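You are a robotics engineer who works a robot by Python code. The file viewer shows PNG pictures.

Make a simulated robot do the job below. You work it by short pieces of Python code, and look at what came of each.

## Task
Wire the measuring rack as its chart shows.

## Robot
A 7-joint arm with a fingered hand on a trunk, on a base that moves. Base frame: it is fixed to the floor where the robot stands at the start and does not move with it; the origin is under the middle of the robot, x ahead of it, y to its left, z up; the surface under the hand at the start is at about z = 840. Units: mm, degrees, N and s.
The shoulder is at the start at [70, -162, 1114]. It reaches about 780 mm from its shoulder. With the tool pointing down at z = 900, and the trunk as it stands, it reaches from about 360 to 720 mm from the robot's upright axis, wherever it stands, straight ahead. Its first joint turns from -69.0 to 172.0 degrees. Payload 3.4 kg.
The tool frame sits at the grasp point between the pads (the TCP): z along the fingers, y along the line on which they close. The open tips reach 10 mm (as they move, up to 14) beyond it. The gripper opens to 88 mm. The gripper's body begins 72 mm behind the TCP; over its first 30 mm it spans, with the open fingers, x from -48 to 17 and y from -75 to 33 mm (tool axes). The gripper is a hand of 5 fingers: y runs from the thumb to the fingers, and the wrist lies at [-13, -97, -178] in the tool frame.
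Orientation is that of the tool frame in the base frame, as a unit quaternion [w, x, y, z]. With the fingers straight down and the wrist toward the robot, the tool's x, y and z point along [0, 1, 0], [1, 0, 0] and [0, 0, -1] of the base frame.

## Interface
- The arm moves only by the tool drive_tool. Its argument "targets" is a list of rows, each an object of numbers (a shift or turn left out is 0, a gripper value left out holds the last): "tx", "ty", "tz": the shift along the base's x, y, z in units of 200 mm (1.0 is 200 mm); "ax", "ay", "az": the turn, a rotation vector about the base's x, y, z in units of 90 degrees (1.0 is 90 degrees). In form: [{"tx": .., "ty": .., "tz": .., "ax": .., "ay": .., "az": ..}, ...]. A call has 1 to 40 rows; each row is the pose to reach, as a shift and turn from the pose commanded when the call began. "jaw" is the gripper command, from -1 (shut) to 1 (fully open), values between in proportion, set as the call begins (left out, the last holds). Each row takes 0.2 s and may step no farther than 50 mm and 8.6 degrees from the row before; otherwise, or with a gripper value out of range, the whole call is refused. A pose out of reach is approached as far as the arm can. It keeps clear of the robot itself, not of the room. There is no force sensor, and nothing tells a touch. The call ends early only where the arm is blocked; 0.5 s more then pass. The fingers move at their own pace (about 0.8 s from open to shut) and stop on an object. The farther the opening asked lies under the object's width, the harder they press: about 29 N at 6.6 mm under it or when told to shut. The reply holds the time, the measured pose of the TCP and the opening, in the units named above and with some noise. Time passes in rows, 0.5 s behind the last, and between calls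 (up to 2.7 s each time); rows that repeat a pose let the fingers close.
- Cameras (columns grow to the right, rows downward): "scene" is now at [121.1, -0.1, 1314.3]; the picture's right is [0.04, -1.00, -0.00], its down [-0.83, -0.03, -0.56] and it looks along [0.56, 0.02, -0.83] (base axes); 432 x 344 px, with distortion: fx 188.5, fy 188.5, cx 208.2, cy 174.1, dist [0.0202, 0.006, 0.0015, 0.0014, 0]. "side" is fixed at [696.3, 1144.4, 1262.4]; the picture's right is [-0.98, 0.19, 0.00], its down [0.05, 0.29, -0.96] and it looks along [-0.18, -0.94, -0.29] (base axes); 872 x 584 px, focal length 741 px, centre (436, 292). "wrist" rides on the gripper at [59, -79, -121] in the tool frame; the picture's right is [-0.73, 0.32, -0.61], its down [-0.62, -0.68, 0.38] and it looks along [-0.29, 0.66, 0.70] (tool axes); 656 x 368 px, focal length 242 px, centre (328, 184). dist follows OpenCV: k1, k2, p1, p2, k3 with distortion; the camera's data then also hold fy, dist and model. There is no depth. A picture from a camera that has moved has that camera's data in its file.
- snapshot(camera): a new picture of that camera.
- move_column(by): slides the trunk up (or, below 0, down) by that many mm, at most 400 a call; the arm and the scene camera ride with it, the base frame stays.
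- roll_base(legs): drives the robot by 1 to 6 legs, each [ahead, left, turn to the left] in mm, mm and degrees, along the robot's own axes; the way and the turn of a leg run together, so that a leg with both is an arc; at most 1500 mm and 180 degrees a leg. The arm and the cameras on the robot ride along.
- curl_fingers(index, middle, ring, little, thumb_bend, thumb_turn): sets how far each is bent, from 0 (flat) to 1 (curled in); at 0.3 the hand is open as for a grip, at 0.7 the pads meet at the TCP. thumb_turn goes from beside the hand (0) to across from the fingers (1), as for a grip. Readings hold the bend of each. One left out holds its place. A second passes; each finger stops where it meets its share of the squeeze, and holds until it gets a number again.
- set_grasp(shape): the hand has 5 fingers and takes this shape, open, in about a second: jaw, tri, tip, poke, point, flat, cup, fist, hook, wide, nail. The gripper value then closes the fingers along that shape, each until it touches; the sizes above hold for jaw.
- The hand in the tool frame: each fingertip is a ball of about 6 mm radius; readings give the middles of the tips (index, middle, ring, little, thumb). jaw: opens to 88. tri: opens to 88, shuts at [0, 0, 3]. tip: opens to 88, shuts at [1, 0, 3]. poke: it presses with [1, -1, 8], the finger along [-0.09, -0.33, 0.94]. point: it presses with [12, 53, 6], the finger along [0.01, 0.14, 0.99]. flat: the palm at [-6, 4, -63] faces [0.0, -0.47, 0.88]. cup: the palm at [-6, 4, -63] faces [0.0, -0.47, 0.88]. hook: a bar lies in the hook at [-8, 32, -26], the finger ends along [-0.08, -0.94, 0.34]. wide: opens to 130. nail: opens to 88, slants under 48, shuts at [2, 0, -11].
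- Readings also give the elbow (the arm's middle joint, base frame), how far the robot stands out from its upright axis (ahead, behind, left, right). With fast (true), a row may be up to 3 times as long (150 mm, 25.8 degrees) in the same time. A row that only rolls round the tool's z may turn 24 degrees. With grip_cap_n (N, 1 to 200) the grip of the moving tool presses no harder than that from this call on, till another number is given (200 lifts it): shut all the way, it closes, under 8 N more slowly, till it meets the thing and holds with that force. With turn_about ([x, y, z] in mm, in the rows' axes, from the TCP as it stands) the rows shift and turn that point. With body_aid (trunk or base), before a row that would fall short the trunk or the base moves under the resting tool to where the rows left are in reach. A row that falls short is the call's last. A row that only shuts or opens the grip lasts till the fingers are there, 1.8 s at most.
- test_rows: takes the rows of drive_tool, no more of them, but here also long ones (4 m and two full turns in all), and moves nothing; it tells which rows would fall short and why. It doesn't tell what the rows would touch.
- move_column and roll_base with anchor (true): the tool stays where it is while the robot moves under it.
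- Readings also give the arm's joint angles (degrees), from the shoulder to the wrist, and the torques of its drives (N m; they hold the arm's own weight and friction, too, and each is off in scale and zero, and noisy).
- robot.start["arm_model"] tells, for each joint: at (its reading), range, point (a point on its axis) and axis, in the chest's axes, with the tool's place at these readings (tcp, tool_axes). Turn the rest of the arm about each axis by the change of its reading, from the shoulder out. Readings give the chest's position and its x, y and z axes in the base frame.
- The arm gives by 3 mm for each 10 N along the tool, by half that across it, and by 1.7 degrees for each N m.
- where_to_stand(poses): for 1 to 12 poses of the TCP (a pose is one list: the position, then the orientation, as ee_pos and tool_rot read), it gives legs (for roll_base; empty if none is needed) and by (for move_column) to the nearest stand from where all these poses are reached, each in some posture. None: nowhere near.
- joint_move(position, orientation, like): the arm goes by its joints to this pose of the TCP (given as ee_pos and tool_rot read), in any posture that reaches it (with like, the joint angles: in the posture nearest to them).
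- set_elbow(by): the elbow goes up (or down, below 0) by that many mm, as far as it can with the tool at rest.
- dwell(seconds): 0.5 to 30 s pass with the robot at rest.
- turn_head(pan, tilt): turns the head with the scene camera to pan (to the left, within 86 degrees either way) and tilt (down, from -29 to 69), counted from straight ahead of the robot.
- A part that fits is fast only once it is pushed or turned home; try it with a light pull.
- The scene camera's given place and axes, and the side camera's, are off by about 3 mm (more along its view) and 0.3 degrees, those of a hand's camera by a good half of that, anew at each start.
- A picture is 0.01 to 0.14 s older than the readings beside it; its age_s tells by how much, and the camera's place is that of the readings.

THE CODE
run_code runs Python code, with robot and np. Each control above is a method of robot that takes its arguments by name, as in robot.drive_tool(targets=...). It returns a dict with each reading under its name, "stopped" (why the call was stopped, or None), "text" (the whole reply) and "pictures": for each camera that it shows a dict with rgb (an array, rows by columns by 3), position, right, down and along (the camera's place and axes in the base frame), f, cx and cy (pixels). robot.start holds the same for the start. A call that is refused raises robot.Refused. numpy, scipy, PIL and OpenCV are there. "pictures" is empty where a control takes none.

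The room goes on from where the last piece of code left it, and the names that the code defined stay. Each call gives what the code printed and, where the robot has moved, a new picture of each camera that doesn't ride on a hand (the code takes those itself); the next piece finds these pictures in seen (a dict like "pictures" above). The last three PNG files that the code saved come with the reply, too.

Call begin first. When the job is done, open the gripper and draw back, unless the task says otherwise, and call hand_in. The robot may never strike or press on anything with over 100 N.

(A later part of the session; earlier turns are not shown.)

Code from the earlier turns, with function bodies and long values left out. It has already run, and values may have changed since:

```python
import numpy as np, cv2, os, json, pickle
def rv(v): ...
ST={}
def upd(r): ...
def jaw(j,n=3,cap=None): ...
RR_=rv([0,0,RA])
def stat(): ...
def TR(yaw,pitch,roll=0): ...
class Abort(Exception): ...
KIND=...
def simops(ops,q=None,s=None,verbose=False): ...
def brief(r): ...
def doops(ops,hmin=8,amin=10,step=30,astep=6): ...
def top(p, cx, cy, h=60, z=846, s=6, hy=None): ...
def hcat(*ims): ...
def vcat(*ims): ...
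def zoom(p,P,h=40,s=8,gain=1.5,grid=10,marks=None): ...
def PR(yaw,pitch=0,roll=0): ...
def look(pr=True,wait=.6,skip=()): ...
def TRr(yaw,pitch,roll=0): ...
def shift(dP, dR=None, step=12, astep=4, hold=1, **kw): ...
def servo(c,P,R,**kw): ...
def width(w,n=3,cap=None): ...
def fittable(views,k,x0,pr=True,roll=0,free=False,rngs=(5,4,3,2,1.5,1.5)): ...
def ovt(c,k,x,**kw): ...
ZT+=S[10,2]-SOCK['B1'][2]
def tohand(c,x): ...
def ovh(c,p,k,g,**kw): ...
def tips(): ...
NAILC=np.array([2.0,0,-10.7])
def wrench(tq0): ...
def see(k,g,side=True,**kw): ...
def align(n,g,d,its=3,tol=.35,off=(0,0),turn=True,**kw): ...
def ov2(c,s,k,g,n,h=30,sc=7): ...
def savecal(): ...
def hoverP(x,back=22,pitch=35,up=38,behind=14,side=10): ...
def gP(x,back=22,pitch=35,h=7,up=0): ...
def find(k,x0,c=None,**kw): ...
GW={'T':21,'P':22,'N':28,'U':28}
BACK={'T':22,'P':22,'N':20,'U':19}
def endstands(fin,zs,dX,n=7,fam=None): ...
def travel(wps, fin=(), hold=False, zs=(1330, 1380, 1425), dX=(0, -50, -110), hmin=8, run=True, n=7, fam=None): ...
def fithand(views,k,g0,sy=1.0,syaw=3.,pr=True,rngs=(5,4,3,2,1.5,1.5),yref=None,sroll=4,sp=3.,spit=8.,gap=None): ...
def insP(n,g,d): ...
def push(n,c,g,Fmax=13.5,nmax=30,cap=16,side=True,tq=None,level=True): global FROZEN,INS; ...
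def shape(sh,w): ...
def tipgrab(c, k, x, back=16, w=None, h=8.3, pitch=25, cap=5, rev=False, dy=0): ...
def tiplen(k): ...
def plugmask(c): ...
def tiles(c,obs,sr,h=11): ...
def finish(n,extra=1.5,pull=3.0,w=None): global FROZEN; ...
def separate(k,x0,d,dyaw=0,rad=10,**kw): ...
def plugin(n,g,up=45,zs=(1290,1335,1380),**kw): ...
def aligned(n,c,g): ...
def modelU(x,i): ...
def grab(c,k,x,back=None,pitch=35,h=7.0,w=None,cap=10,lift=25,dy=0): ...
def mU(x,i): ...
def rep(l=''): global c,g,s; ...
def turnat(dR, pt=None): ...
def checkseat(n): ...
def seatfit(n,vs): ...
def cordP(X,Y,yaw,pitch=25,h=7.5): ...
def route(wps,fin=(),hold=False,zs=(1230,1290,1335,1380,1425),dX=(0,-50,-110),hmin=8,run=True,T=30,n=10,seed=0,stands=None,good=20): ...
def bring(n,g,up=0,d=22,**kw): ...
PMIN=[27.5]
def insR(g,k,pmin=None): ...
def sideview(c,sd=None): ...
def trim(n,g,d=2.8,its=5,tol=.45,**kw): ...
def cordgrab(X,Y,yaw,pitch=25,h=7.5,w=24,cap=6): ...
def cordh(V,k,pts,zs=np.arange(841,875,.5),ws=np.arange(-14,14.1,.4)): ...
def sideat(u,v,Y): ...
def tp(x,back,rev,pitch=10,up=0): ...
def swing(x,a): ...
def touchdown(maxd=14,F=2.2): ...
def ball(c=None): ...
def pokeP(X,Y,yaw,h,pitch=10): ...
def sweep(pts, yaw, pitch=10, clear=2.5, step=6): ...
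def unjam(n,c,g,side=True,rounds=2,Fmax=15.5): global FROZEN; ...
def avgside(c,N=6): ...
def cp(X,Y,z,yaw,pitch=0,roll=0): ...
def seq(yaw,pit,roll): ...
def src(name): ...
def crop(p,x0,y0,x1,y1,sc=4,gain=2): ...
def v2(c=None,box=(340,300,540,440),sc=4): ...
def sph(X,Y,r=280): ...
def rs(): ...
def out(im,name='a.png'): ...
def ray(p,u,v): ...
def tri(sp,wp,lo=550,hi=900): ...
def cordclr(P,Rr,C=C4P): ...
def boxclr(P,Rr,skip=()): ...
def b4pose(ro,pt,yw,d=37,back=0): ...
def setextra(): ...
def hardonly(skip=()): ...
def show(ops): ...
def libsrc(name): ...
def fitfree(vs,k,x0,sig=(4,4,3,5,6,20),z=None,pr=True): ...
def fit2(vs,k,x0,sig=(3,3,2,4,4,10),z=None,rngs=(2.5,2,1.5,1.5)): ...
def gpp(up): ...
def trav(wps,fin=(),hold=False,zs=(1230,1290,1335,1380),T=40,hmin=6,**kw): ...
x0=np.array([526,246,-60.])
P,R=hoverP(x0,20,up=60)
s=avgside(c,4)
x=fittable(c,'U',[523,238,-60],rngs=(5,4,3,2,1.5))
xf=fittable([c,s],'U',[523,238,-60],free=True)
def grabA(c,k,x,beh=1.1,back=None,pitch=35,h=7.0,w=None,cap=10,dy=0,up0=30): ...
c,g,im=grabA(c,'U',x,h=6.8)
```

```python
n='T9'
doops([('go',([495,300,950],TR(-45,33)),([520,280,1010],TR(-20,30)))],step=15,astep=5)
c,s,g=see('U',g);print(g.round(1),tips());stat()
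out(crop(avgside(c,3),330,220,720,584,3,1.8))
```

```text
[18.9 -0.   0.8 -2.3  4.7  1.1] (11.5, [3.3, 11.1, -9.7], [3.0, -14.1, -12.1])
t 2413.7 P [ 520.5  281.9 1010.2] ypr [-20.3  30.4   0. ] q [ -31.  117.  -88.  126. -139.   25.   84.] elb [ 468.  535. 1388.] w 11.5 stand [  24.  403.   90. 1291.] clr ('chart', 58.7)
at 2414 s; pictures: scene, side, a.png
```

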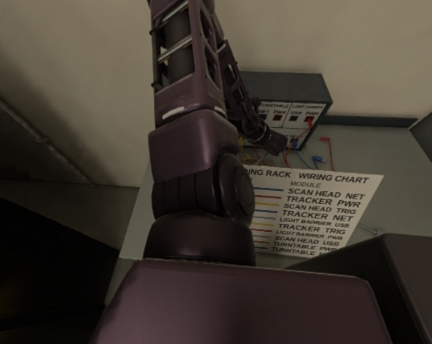

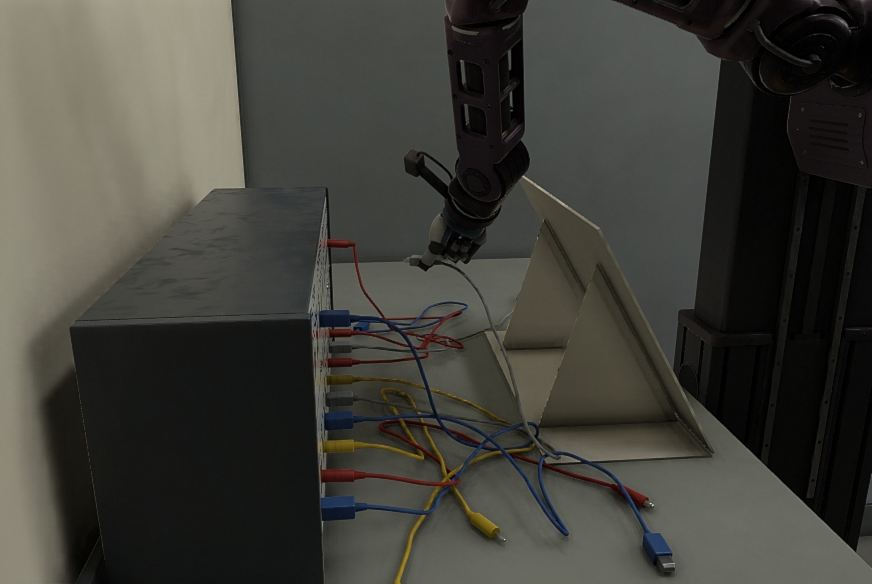

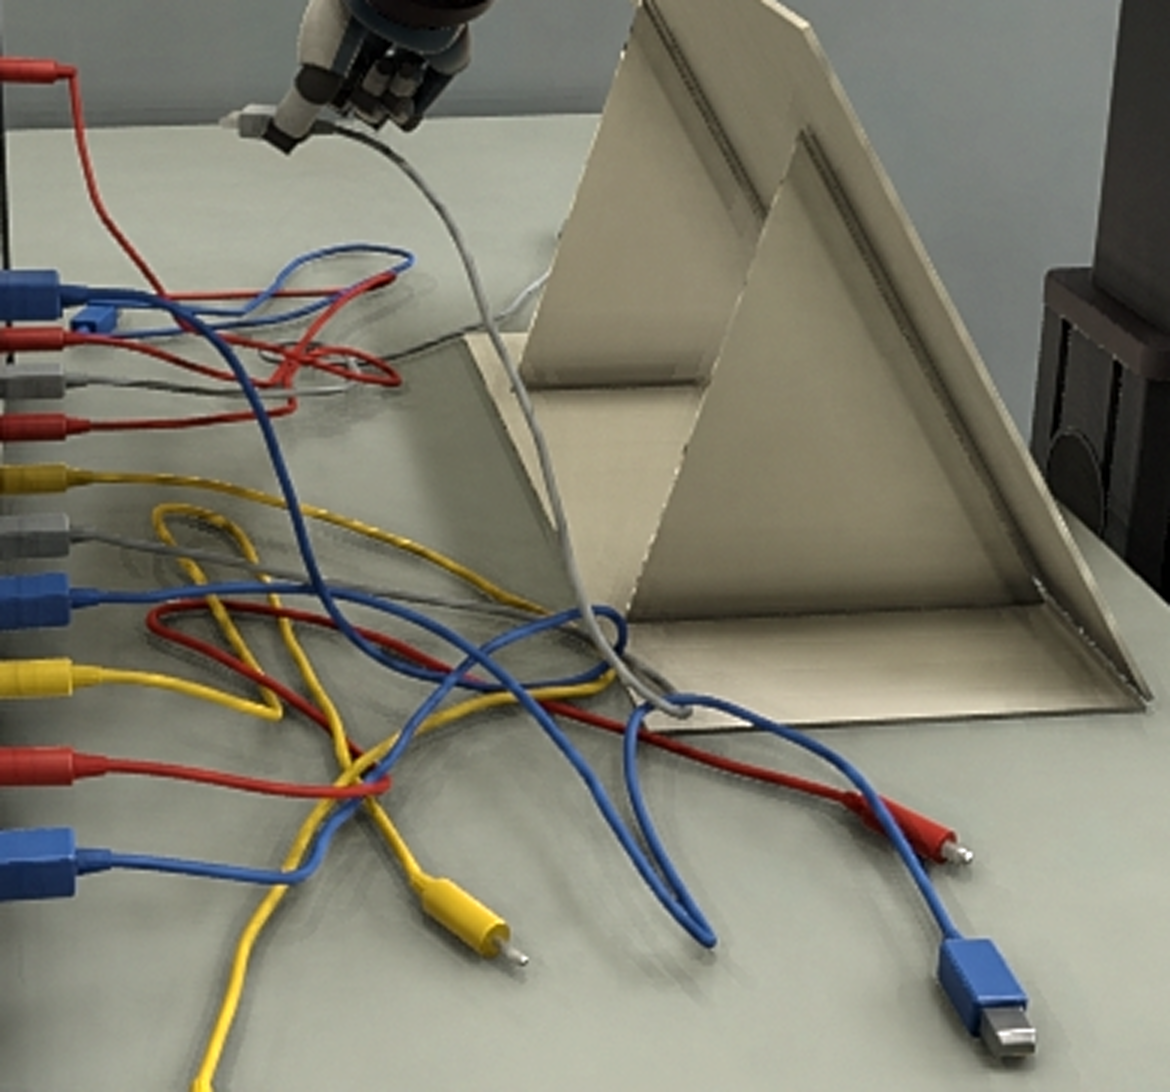

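```python
def bring2(n,g,d=22,pre=(),zs=(1335,1380,1425)):
    P,R=insP(n,g,d);return trav(list(pre)+[(P,R)],[insP(n,g,-tiplen(KIND[n])-3)],hold=True,zs=zs)
ops=bring2(n,g)
c,s,g=see('U',g,rngs=(5,4,3,2,1.5));print(g.round(1));stat()
c,s,g=align(n,g,12,its=2)
out(ov2(c,s,'U',g,n))
```

```text
travel C [  25.  271.   90. 1380.] mm 21 30 arm 60 86 hand 13 ex 0 q [ -35.  101.  -72.   99. -134.   34.   59.]
[20.5 -1.7 -2.   3.2 16.7  1.3]
t 2422.6 P [ 595.3  196.5 1004.7] ypr [ 2.2 30.4 -0.8] q [ -33.  101.  -74.  108. -142.   40.   69.] elb [ 490.  370. 1402.] w 11.5 stand [  26.  272.   90. 1378.] clr ('chart', 84.8)
T9 tip [-11.3   0.2   0.1] ang [-1.4  2.6 -0.6] g [20.3 -1.2 -1.9  1.7 13.9  0.9] loc 83 cam gap 30.1
at 2426 s; pictures: scene, side, a.png
```

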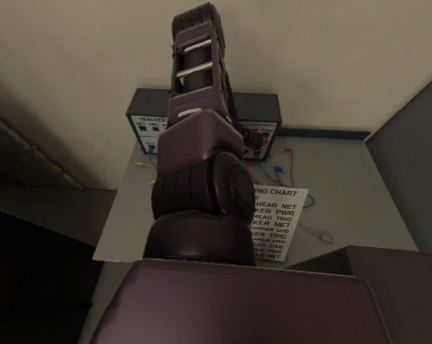

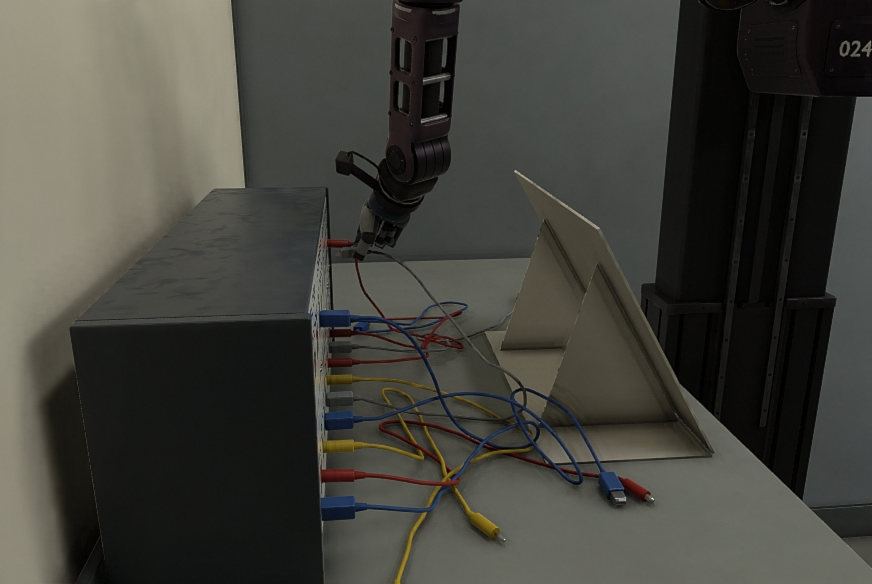

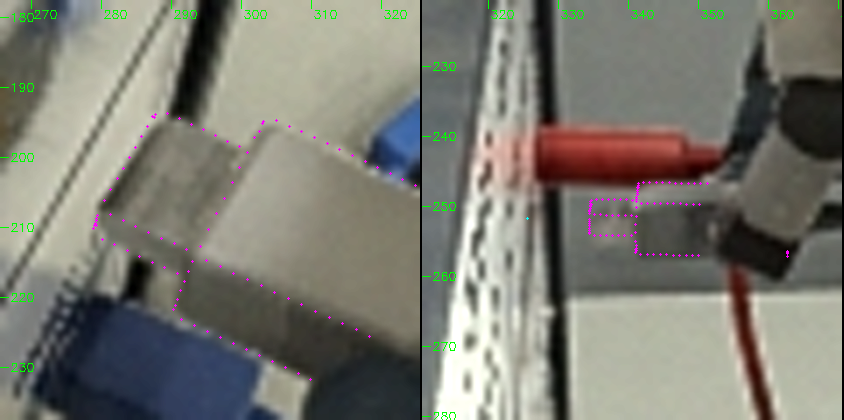

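```python
PMIN[0]=20.5
c,s,g=align(n,g,3.2,its=4)
c,s,g=trim(n,g)
i0=ov2(c,s,'U',g,n);res=None
ok=aligned(n,c,g);print(ok)
if ok: c,s,g,res=push(n,c,g)
if res=='force': c,s,g,res=unjam(n,c,g)
out(vcat(i0,ov2(c,s,'U',g,n)))
```

```text
T9 tip [-2.8 -0.2 -1.8] ang [ 2.2  0.6 -0.8] g [19.1 -0.8 -0.3  0.1  9.8  2. ] loc 93 cam gap 33.8
  e [[0.0, 0.3, 2.0], [0.0, 0.4, 2.0]] 93
  e [[0.9, -1.4, -1.2], [1.0, -1.1, -0.8]] 92
  e [[-0.5, 0.4, 1.5], [-0.5, 0.4, 1.5]] 94
  e [[0.2, -0.1, 0.2], [0.3, 0.0, 0.3]] 93
True
-3.1(0,0,0) -1.8(-1,1,1) -0.5(-0,0,1) 0.8(0,0,1) 1.5(2,0,1) 2.5(3,1,1) 3.0(5,1,1) 3.5(6,1,1) 3.9(8,1,1) 4.5(9,1,1) 6.2(10,2,1) 9.1(7,1,2) 8.9(9,1,-0) 10.3(9,1,0)
push: home F [9.2 0.7 0.1] ang [-2.5 -3.2 -1.5] g [16.3 -1.3 -3.3 -4.3  5.8  2. ] gap 16.5 fingers -15.8
at 2453 s; pictures: scene, side, a.png
```

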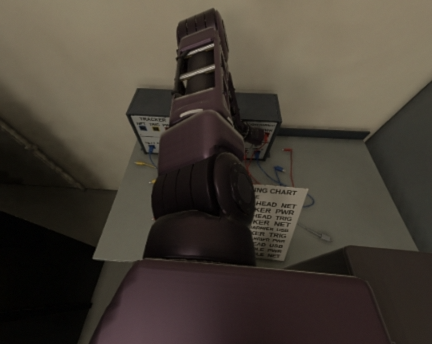

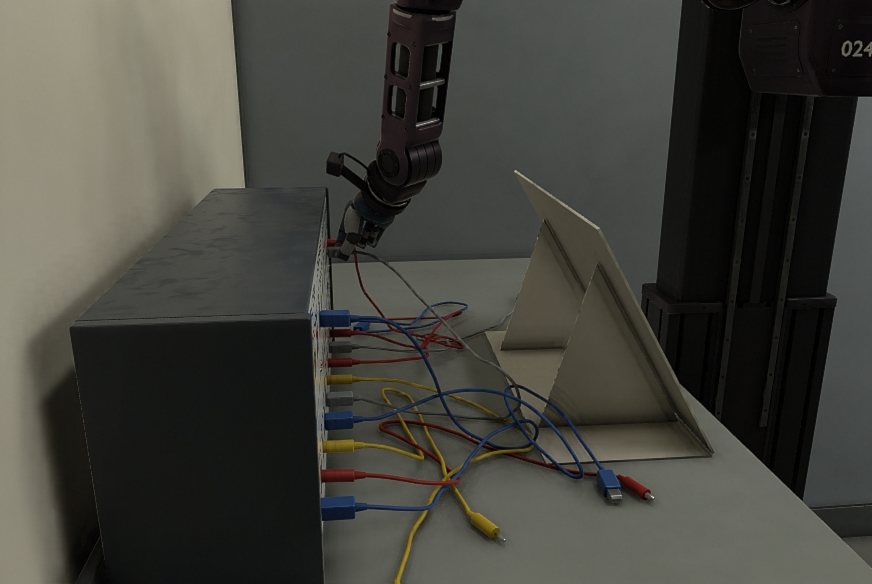

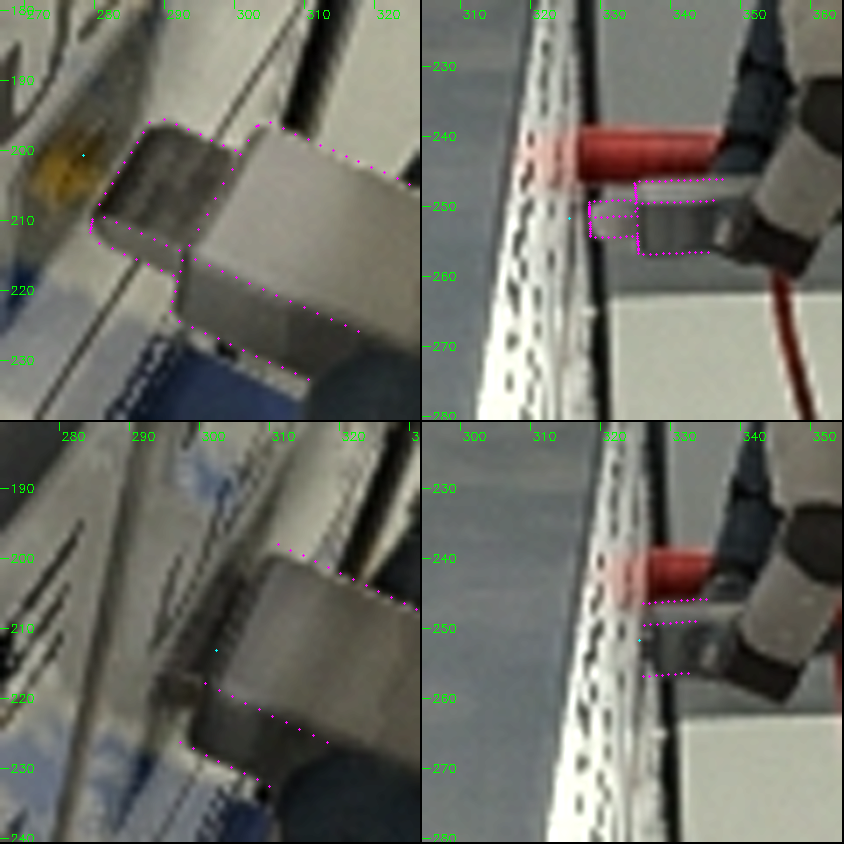

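```python
im=finish(n,extra=3);shift([-12,0,8]);im2=checkseat(n);out(hcat(im,im2));stat()
c=look(pr=False);s=avgside(c,6);print(seatfit(n,[s]).round(1),seatfit(n,[c,s]).round(1),seatfit('T10',[s]).round(1));savecal()
```

```text
pressed 11.9 pulled -4.0 after 4
T9 seated [-0.8  0.   0.  -0.6  1.  -1.9]
t 2464.5 P [ 586.6  182.  1053.1] ypr [-0.2 29.6  0.1] q [ -26.  110.  -86.  116. -147.   35.   74.] elb [ 484.  380. 1443.] w 25.5 stand [  25.  272.   90. 1378.] clr ('chart', 105.9)
[-0.6 -0.   1.7 -0.   1.6 18.8] [-0.7 -0.1 -0.2 -0.8  2.7  0.2] [-0.5  0.  -0.  -0.5  4.8 -0. ]
at 2465 s; pictures: scene, side, a.png
```

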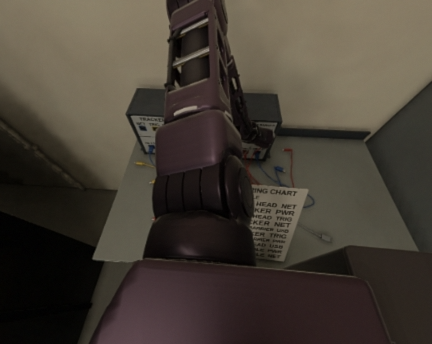

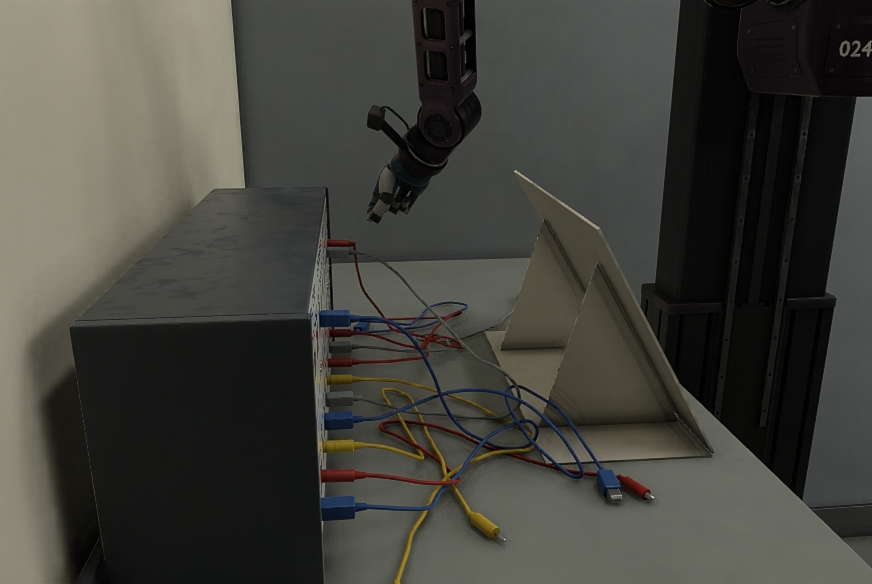

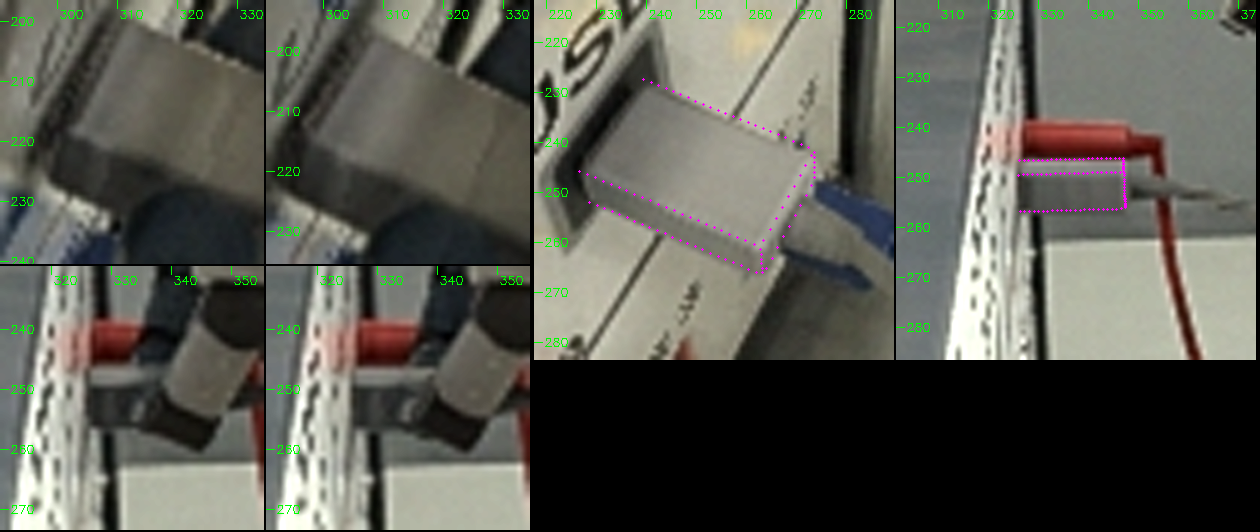

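```python
doops([('go',([560,180,1090],TR(0,25)))])
trav([(np.array([520,10,1090.]),TR(0,10)),(np.array([530,-40,1000.]),TR(0,0))],zs=(1335,1380))
c=look();s=avgside(c);stat()
out(top(c,570,-10,190,z=845,s=3,hy=240))
```

```text
no travel
route 38 24.2 ['go', 'anchor', 'base', 'anchor', 'go', 'go'] [ -25.  245.   90. 1377.] mm 18 18 arm 114 114 hand 61 ex 19 q [ -24.   79. -126.   69. -112.  -25.   31.]
loc 0 [0. 0. 0. 0. 0. 0.] rms 0
t 2478.7 P [ 527.3  -39.  1002. ] ypr [-0.  -0.1  0.1] q [ -27.   80. -123.   70. -112.  -24.   30.] elb [ 432.  268. 1318.] w 25.5 stand [ -25.  245.   90. 1377.] clr ('chart', 115.4)
at 2479 s; pictures: scene, side, a.png
```

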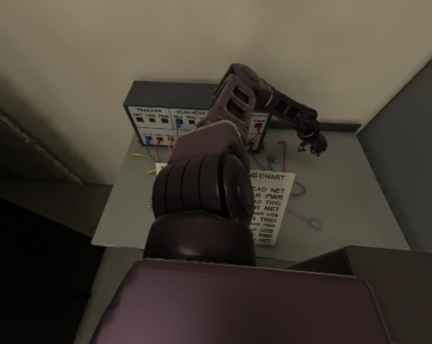

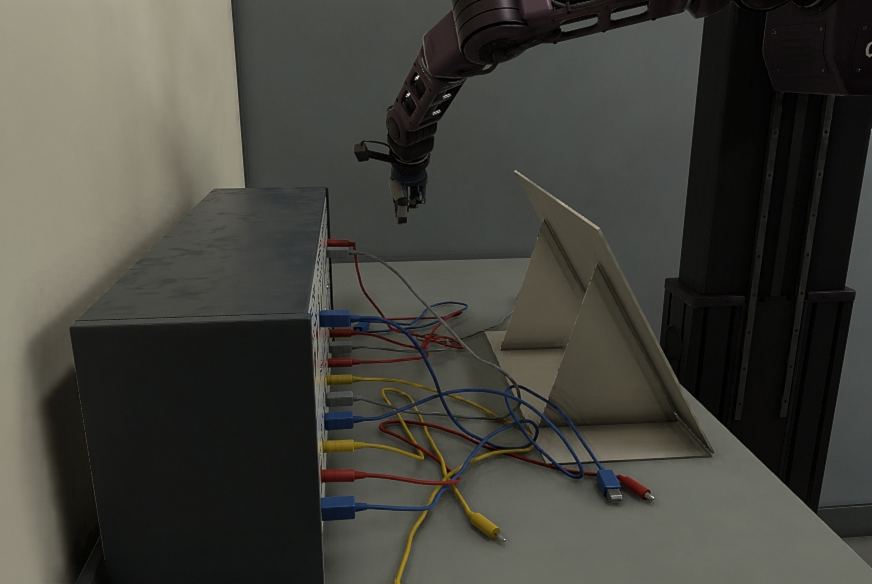

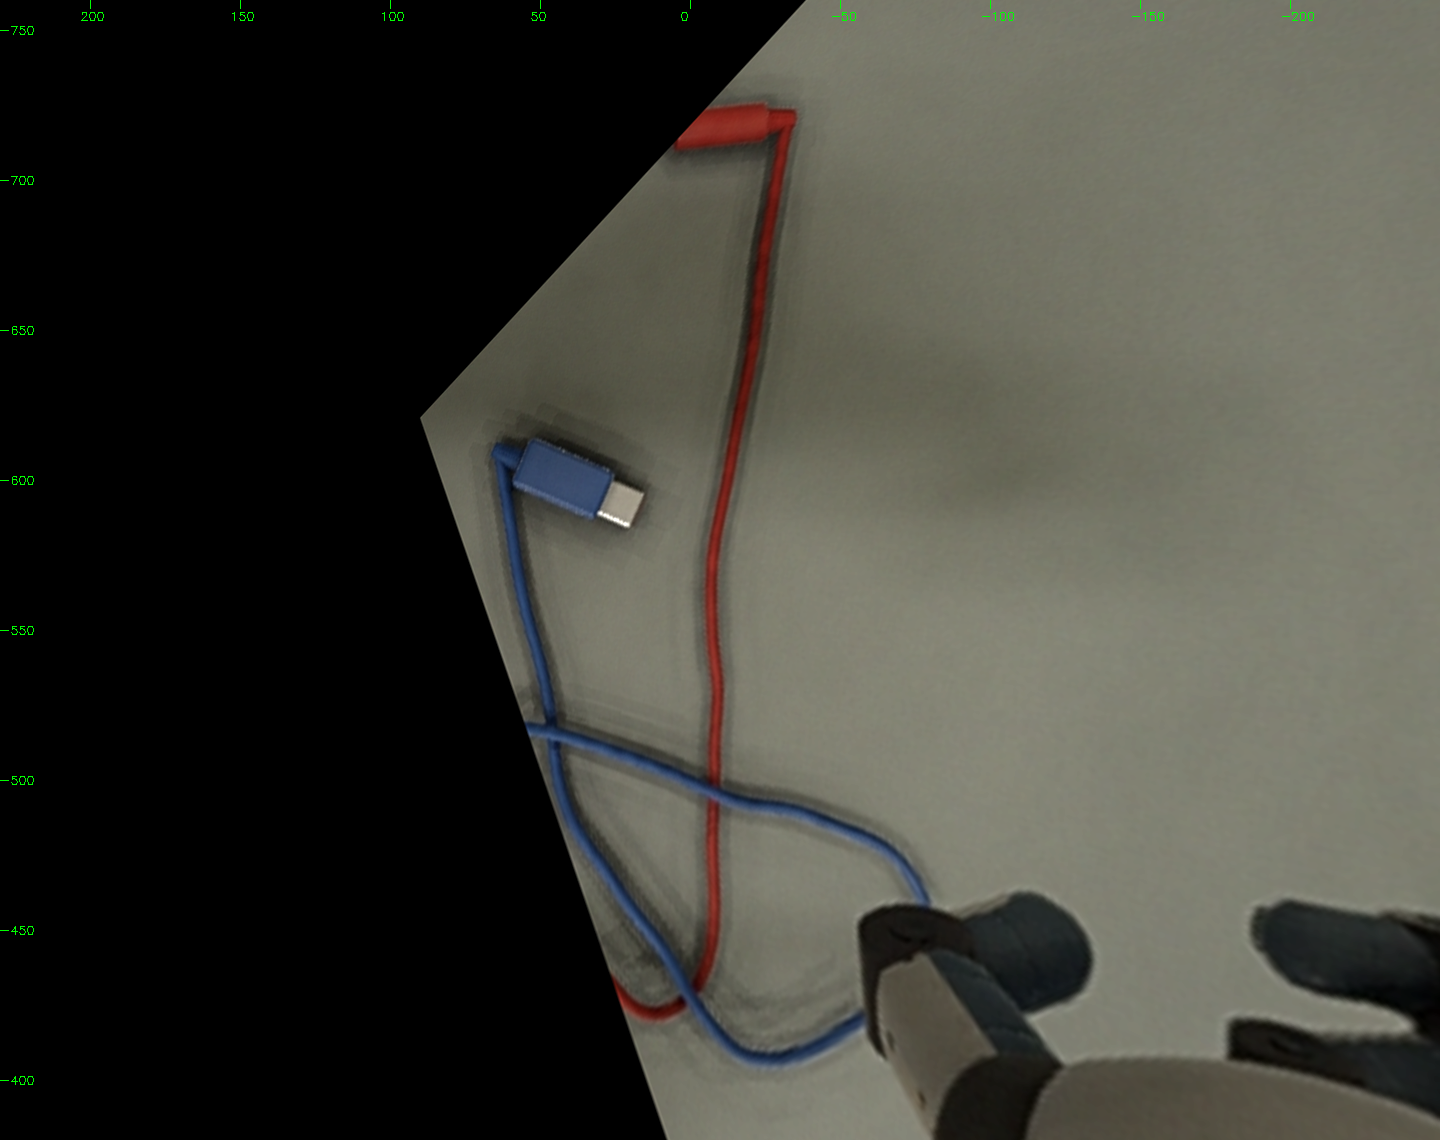

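```python
c,x=find('N',[594,29,-112],c=c)
xe=np.array([580,-115,-58.])
P,R=tp(x[[0,1,3]],14,True,10);P2,R2=tp(xe,14,True,10)
trav([(P+[-10,-40,120],R),(P+[8,-14,42],R)],[(P,R),(P2,R2)])
shape('tip',25);c=look(pr=False);x=fittable(c,'N',x[[0,1,3]]);stat()
out(hcat(top(c,595,30,60,z=845,s=6),ovt(c,'N',x,h=50,s=7,gain=2)))
```

```text
found [ 594.2   29.   845.5 -113.4   -0.    -0. ] score 0.9
travel A [  25.    7.   90. 1377.] mm 24 16 arm 89 74 hand 35 ex 240 q [ -34.   55.  -99.   42.  -62.  -65. -121.]
fit n [130] med 0.28
plug [ 594.7   28.   845.5 -111.6    0.    -0. ]
t 2489.4 P [606.4  27.2 893.4] ypr [66.5 10.  -0.3] q [ -13.   86.  -86.   90.   -1.  -43. -149.] elb [ 487.   69. 1326.] w 24.4 stand [  26.    6.   90. 1377.] clr ('chart', 85.1)
at 2489 s; pictures: scene, side, a.png
```

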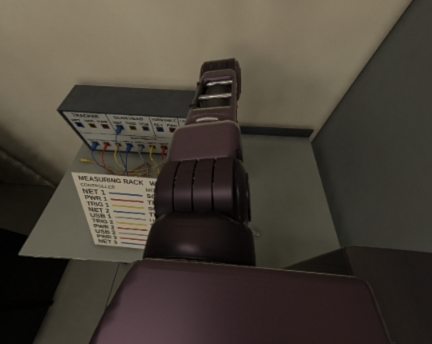

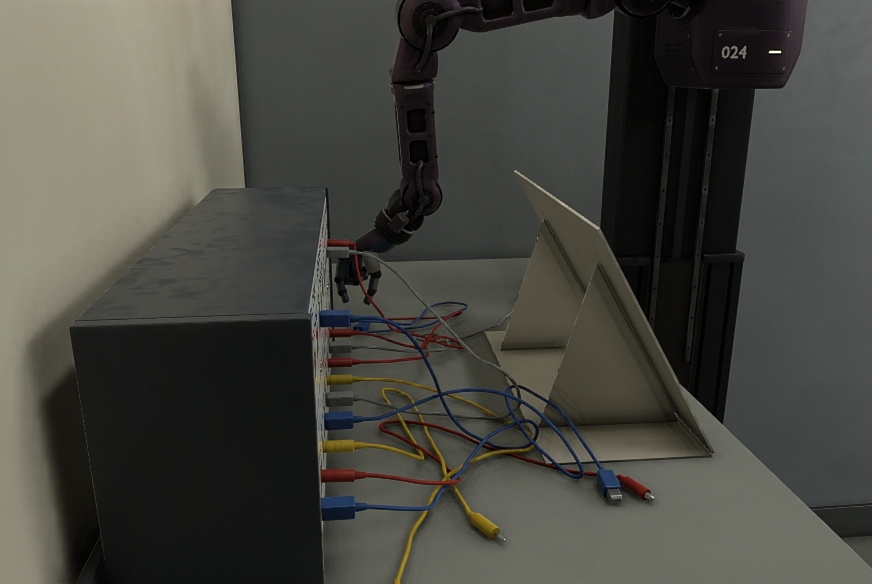

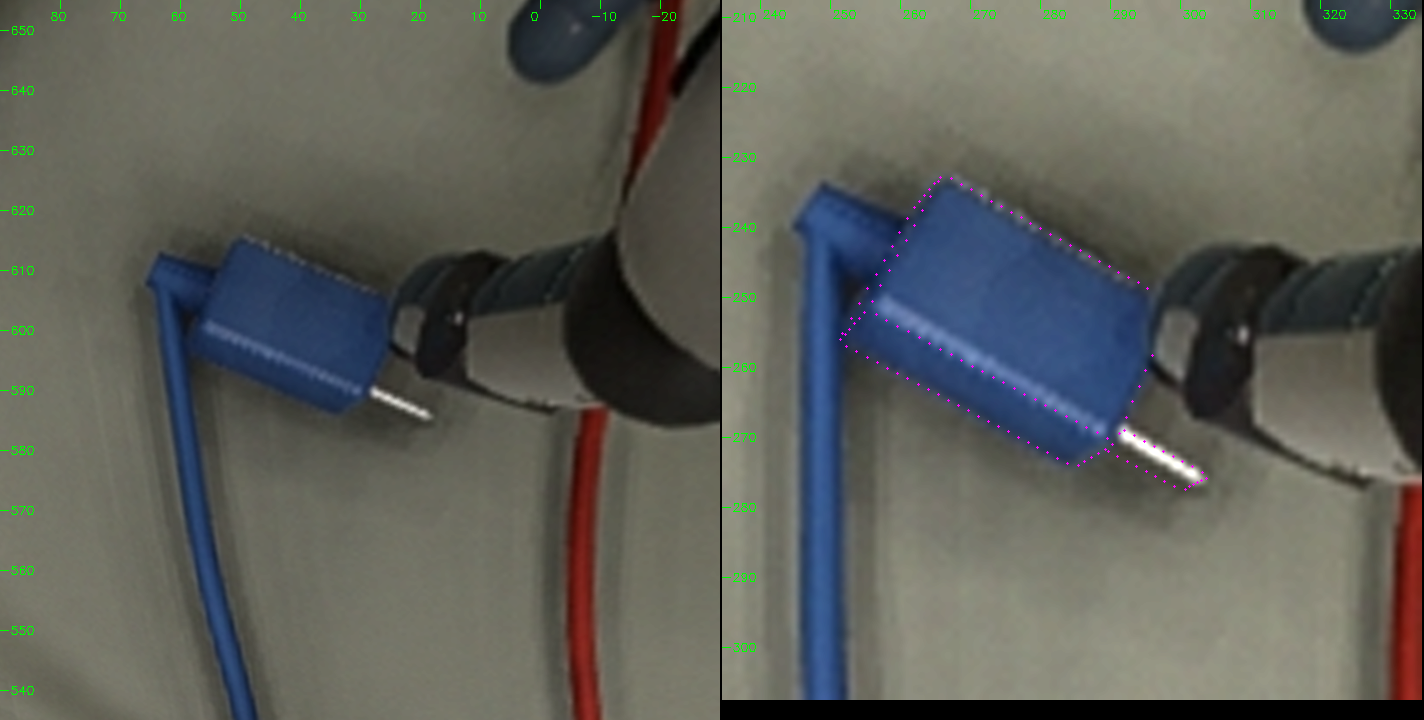

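```python
c0=tipgrab(c,'N',x,back=14,w=24,h=7.8,pitch=10,rev=True);jaw(-1,2,cap=8)
shift([0,0,14],step=5);t=tips();print(t)
if t[1][1]-t[2][1]>24:
    shift([-27,-144,0],rv([0,0,53]),step=10,astep=4);shift([0,0,-11]);print(touchdown(8));c1=look(pr=False);width(25,4);shift([0,0,35],step=8)
c=look(pr=False);stat();out(hcat(crop(c0,240,170,370,300,4,2),top(c,570,-90,70,z=845,s=4)))
```

```text
tip down err [-0.1  0.7 -0.1] F [-0.1 -0.7 -3.7]
(11.5, [0.1, 10.5, 3.6], [0.2, -14.1, 2.4])
(8.5, [-0.1, 10.5, 3.9], [0.0, -14.5, 3.2])
6.979786580836579
t 2510.6 P [ 574.  -105.7  881.8] ypr [121.5   9.9   0.4] q [ -36.   63.  -97.   56.  -62.  -69. -126.] elb [ 448.  -23. 1247.] w 25.1 stand [  26.    6.   90. 1377.] clr ('chart', 121.5)
at 2511 s; pictures: scene, side, a.png
```

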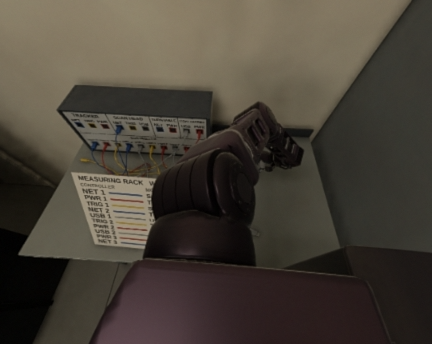

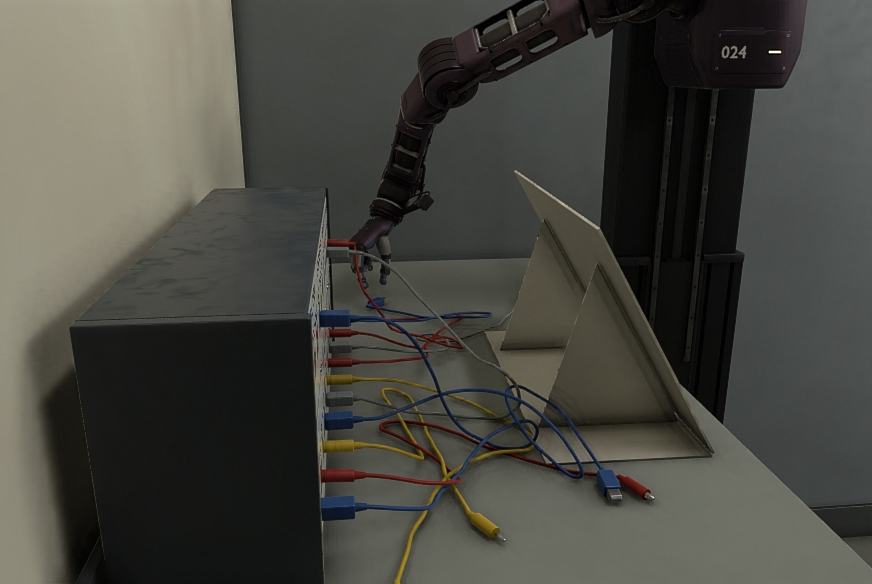

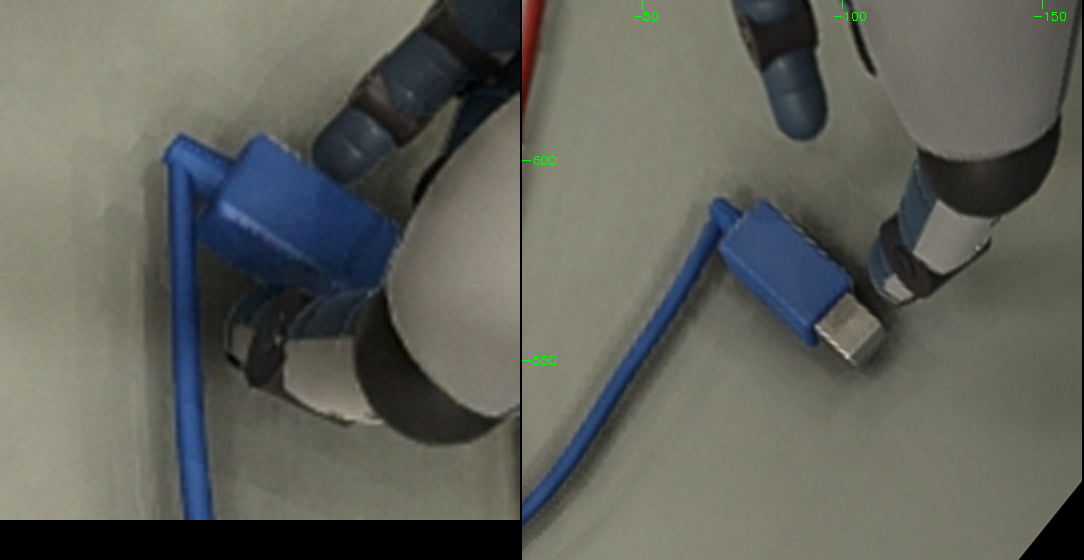

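```python
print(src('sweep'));c,x=find('N',[562,-97,-135],c=c)
out(ovt(c,'N',x,h=50,s=7,gain=2))
```

```text
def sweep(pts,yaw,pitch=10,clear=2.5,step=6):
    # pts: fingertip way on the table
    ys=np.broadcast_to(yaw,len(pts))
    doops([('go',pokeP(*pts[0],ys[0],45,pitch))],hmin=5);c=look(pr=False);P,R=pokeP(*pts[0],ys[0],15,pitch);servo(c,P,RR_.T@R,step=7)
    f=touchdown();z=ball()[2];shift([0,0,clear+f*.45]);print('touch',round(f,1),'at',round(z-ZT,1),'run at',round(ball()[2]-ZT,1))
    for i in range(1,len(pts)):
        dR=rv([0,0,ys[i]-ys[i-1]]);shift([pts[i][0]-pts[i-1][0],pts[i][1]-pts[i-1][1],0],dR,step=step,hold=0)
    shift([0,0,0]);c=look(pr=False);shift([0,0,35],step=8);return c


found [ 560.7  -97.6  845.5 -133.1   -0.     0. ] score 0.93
at 2511 s; pictures: a.png
```

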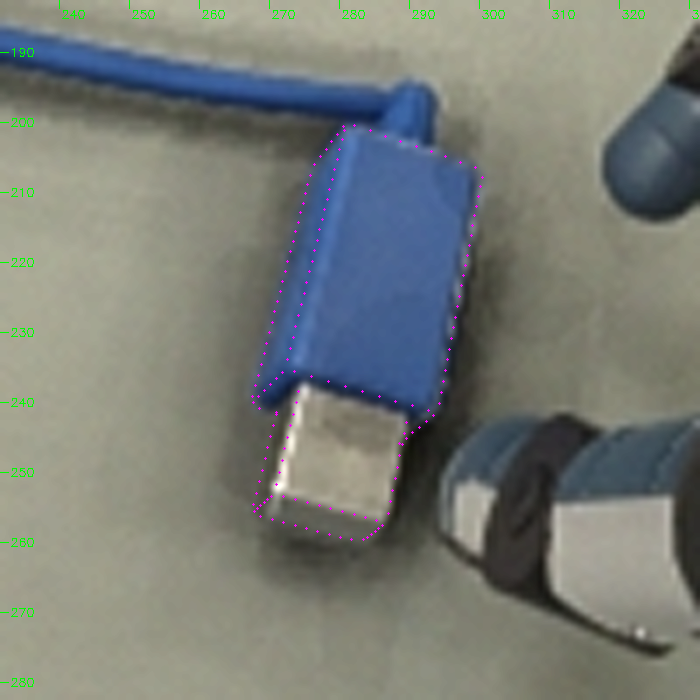

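```python
shift([0,0,15]);upd(robot.set_grasp(shape='poke'))
pv=np.array([580,-77.]);pts=[pv+r*np.array([np.cos(np.radians(a)),np.sin(np.radians(a))]) for a,r in[(-180,33),(-160,30),(-140,29),(-120,29),(-100,29),(-82,29)]]
c=sweep(pts,80);shift([12,-20,8]);shape('nail',GW['N']);c=look(pr=False);stat()
out(top(c,585,-90,70,z=845,s=5))
```

```text
touch 2.8 at 8.5 run at 12.8
t 2531.1 P [ 594.1 -128.1  897.2] ypr [79.8  9.8  0.2] q [ -34.   72.  -94.   74.  -37.  -54. -115.] elb [ 470.   10. 1277.] w 26.0 stand [  25.    5.   90. 1379.] clr ('chart', 133.2)
at 2531 s; pictures: scene, side, a.png
```

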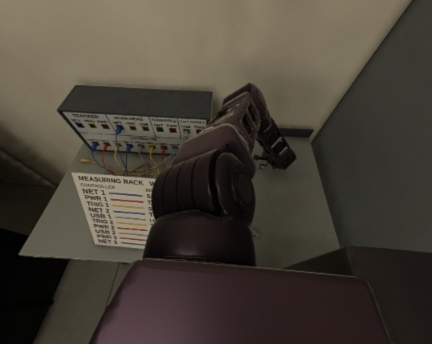

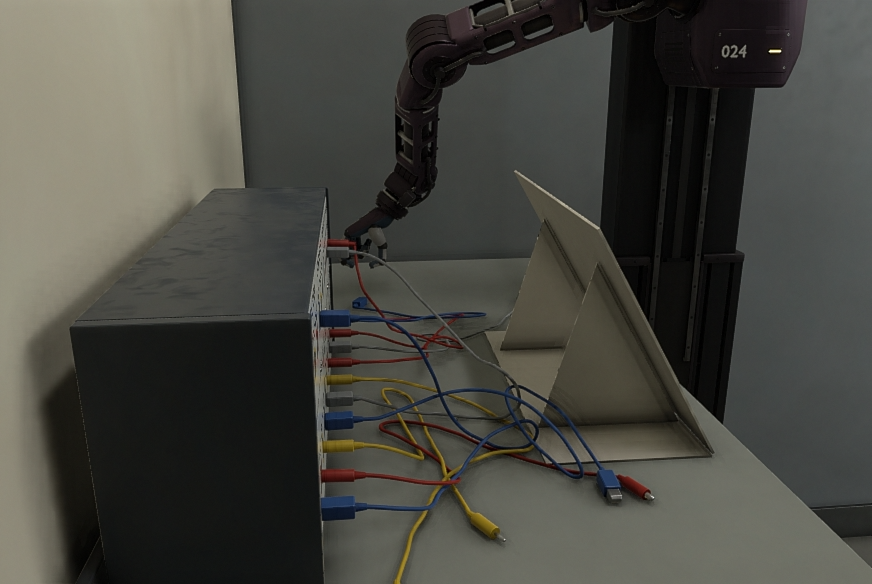

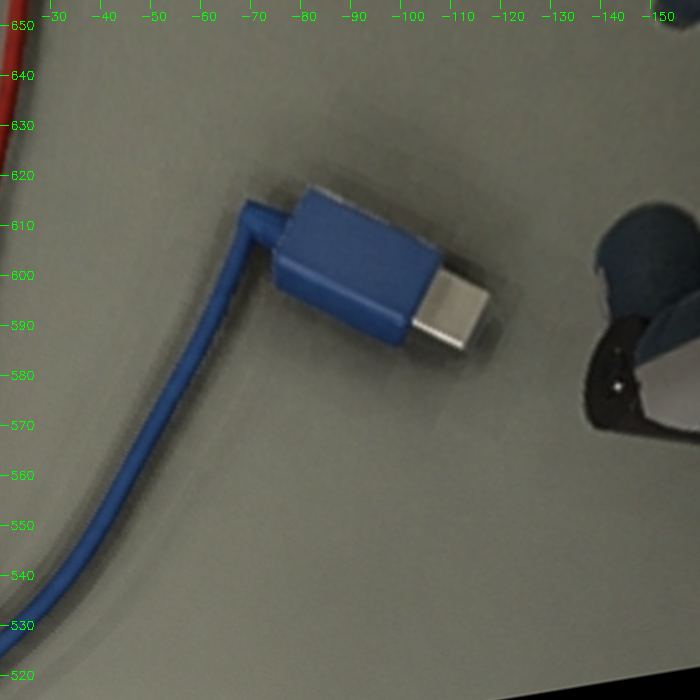

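```python
def nailturn(c,k,x,d,dyaw,back=14,pitch=20,rev=True,h=7.0,up=4,dy=0,cap=8):
    width(GW[k],3,cap=200);tc=NAILC+[0,-1.0+dy,0]
    def gp(u):
        R=TRr(x[3]+(180 if rev else 0),pitch);g=x[:3]-PR(x[3])[:,0]*back;g[2]=ZT+h+u;return g-R@tc,R
    P,R=gp(30);doops([('go',(P,RR_@R))],hmin=3);c=look(pr=False)
    servo(c,*gp(14));c=look(pr=False,wait=.5);servo(c,*gp(2.5),step=6);c=look(pr=False,wait=.5);tq=np.array(ST['joint torques'])
    e=gp(2.5)[0]-c['P']
    if e[2]<-2.8: shift([0,0,32],step=8);raise Abort('descent blocked %s'%e.round(1))
    servo(c,*gp(0));c0=look(pr=False,wait=.5);print('down err',(gp(0)[0]-c0['P']).round(1),'F',wrench(tq).round(1))
    jaw(-1,6,cap=5);jaw(-1,2,cap=cap);print(tips());shift([0,0,up],step=4)
    v=c0['R']@NAILC;dR=rv([0,0,dyaw]);shift(np.r_[d,0]+v-dR@v,dR,step=8,astep=4);print(tips());shift([0,0,-up+.8],step=4)
    c1=look(pr=False);width(GW[k],5);shift([0,0,32],step=8)
    return hcat(crop(c0,240,160,380,300,3,2),crop(c1,240,160,380,300,3,2))
c,x=find('N',[596,-104,-114],c=c)
for dy_ in (55,65):
    P,R=gP(np.array([x[0]-10,x[1]-25,x[3]+180+dy_]),0,20);print(brief(simops([('go',(P,R))])))
im=nailturn(c,'N',x,[-15,-25],60,back=13);c=look(pr=False);stat()
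out(hcat(im,top(c,585,-110,70,z=845,s=4)))
```

```text
found [ 594.3 -104.1  845.5 -116.9   -0.     0. ] score 0.93
{'ok': False, 'mm': 16, 'arm': 109, 'hand': 25, 'leg': 999, 'q': array([-38.,  43., -97.,  18., -64., -62., -96.]), 'me': 16, 's': array([  25.,    5.,   90., 1379.])}
{'ok': False, 'mm': 17, 'arm': 111, 'hand': 31, 'leg': 999, 'q': array([-38.,  44., -98.,  19., -65., -64., -98.]), 'me': 17, 's': array([  25.,    5.,   90., 1379.])}
down err [-0.4  1.3 -1.8] F [ 0.3  0.7 -4.1]
(11.4, [2.8, 10.4, -10.2], [1.5, -14.7, -11.2])
(12.0, [2.3, 10.1, -10.7], [2.4, -14.6, -11.9])
t 2550.1 P [ 591.  -107.3  870. ] ypr [105.3  20.    0. ] q [ -38.   56.  -93.   42.  -60.  -65. -105.] elb [ 424.  -45. 1222.] w 25.6 stand [  26.    5.   90. 1379.] clr ('chart', 111.2)
at 2550 s; pictures: scene, side, a.png
```

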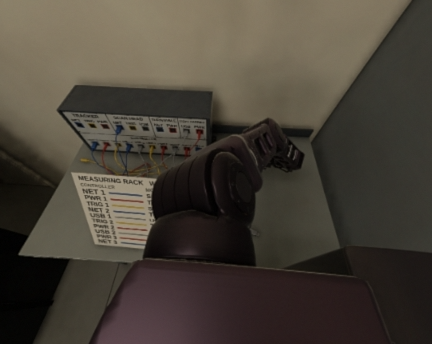

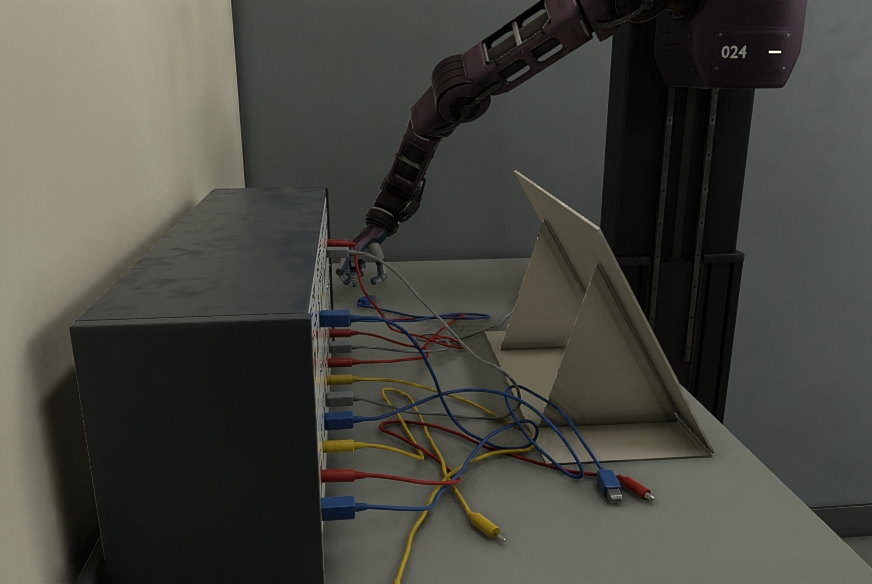

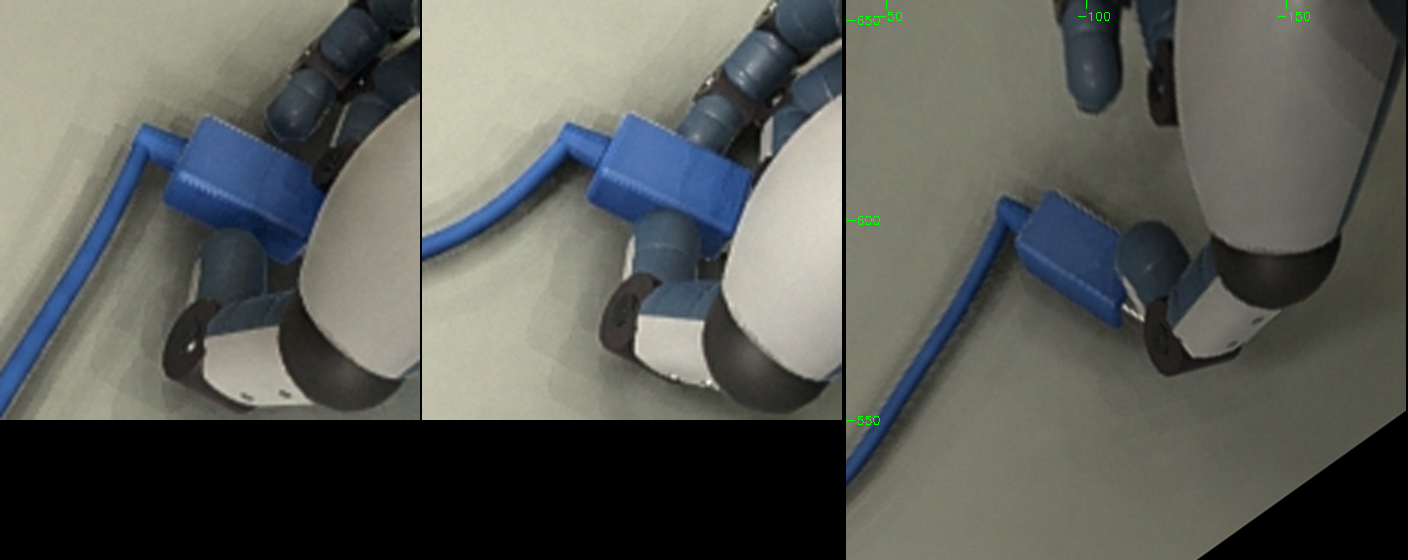

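```python
for X,Y in[(583,-110),(520,-140),(460,-150)]:
  for h in(-105,-120,-135,-150,180,160):
    row=[]
    for pit in (12,22):
        P,R=gP(np.array([X,Y,h]),21,pit);e=endstands([(P+[0,0,35],R),(P,R)],(1170,1230,1290,1335,1380,1425),(0,),1)
        row.append(np.round(e).astype(int).tolist())
    print(X,Y,h,row)
```

```text
583 -110 -105 [[], []]
583 -110 -120 [[], []]
583 -110 -135 [[], []]
583 -110 -150 [[], []]
583 -110 180 [[[14, 25, -140, 1170]], [[2, 25, -140, 1170]]]
583 -110 160 [[[25, 25, -147, 1335]], [[13, 25, -146, 1290]]]
520 -140 -105 [[[10, 25, -149, 1335]], [[6, 25, -81, 1170]]]
520 -140 -120 [[[5, 25, -117, 1170]], [[1, 25, -83, 1230]]]
520 -140 -135 [[[8, 25, -120, 1290]], [[0, 25, -121, 1230]]]
520 -140 -150 [[[9, 25, -124, 1170]], [[-1, 25, -125, 1170]]]
520 -140 180 [[[18, 25, -135, 1335]], [[8, 25, -135, 1290]]]
520 -140 160 [[[27, 25, -142, 1380]], [[14, 25, -141, 1335]]]
460 -150 -105 [[[17, 25, -124, 1170]], [[19, 25, -126, 1380]]]
460 -150 -120 [[[15, 25, -127, 1170]], [[12, 25, -128, 1170]]]
460 -150 -135 [[[12, 25, -130, 1170]], [[13, 25, -131, 1335]]]
460 -150 -150 [[[13, 25, -134, 1380]], [[15, 25, -135, 1335]]]
460 -150 180 [[[20, 25, -145, 1425]], [[19, 25, -145, 1380]]]
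460 -150 160 [[[21, 25, -117, 1425]], [[18, 25, -116, 1380]]]
at 2550 s; pictures: none, as the robot has not moved
```

```python
doops([('acol',1335),('go',([600,-112,885],TR(60,20)))]);c,x=find('N',[581,-111,-122])
pe=np.array([412,-138.])-PR(152)[:2,0]*13;p0=x[:2]-PR(x[3])[:2,0]*13;dy_=152-360-x[3];print(pe-p0,dy_)
P,R=gP(np.array([pe[0],pe[1],-28]),0,20);print(brief(simops([('go',gP(np.array([p0[0],p0[1],x[3]+180]),0,20),(P,R))])))
im=nailturn(c,'N',x,pe-p0,dy_,back=13,up=10);shift([-5,-10,15]);c=look(pr=False);stat()
out(hcat(im,top(c,440,-110,90,z=845,s=4)))
```

```text
found [ 583.  -101.8  845.5 -139.7   -0.     0. ] score 0.71
[-169.44  -50.74] -68.34121255067944
{'ok': True, 'mm': 30, 'arm': 46, 'hand': 7, 'leg': 999, 'q': array([ -26.,   76.,  -79.,   98.,   54.,  -33., -107.]), 'me': 40, 's': array([  25.,    5.,   90., 1337.])}
down err [-0.4  0.3 -1.7] F [ 0.8 -0.3 -3.2]
(14.4, [1.5, 11.4, -10.4], [2.5, -15.5, -11.3])
(14.5, [2.7, 11.7, -10.8], [2.5, -15.5, -11.3])
t 2575.8 P [ 420.5 -155.6  885.4] ypr [-27.6  20.    0. ] q [-30.  84. -80. 110.  42. -31. -94.] elb [ 489.   50. 1279.] w 26.1 stand [  25.    6.   90. 1338.] clr ('chart', 47.5)
at 2576 s; pictures: scene, side, a.png
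```

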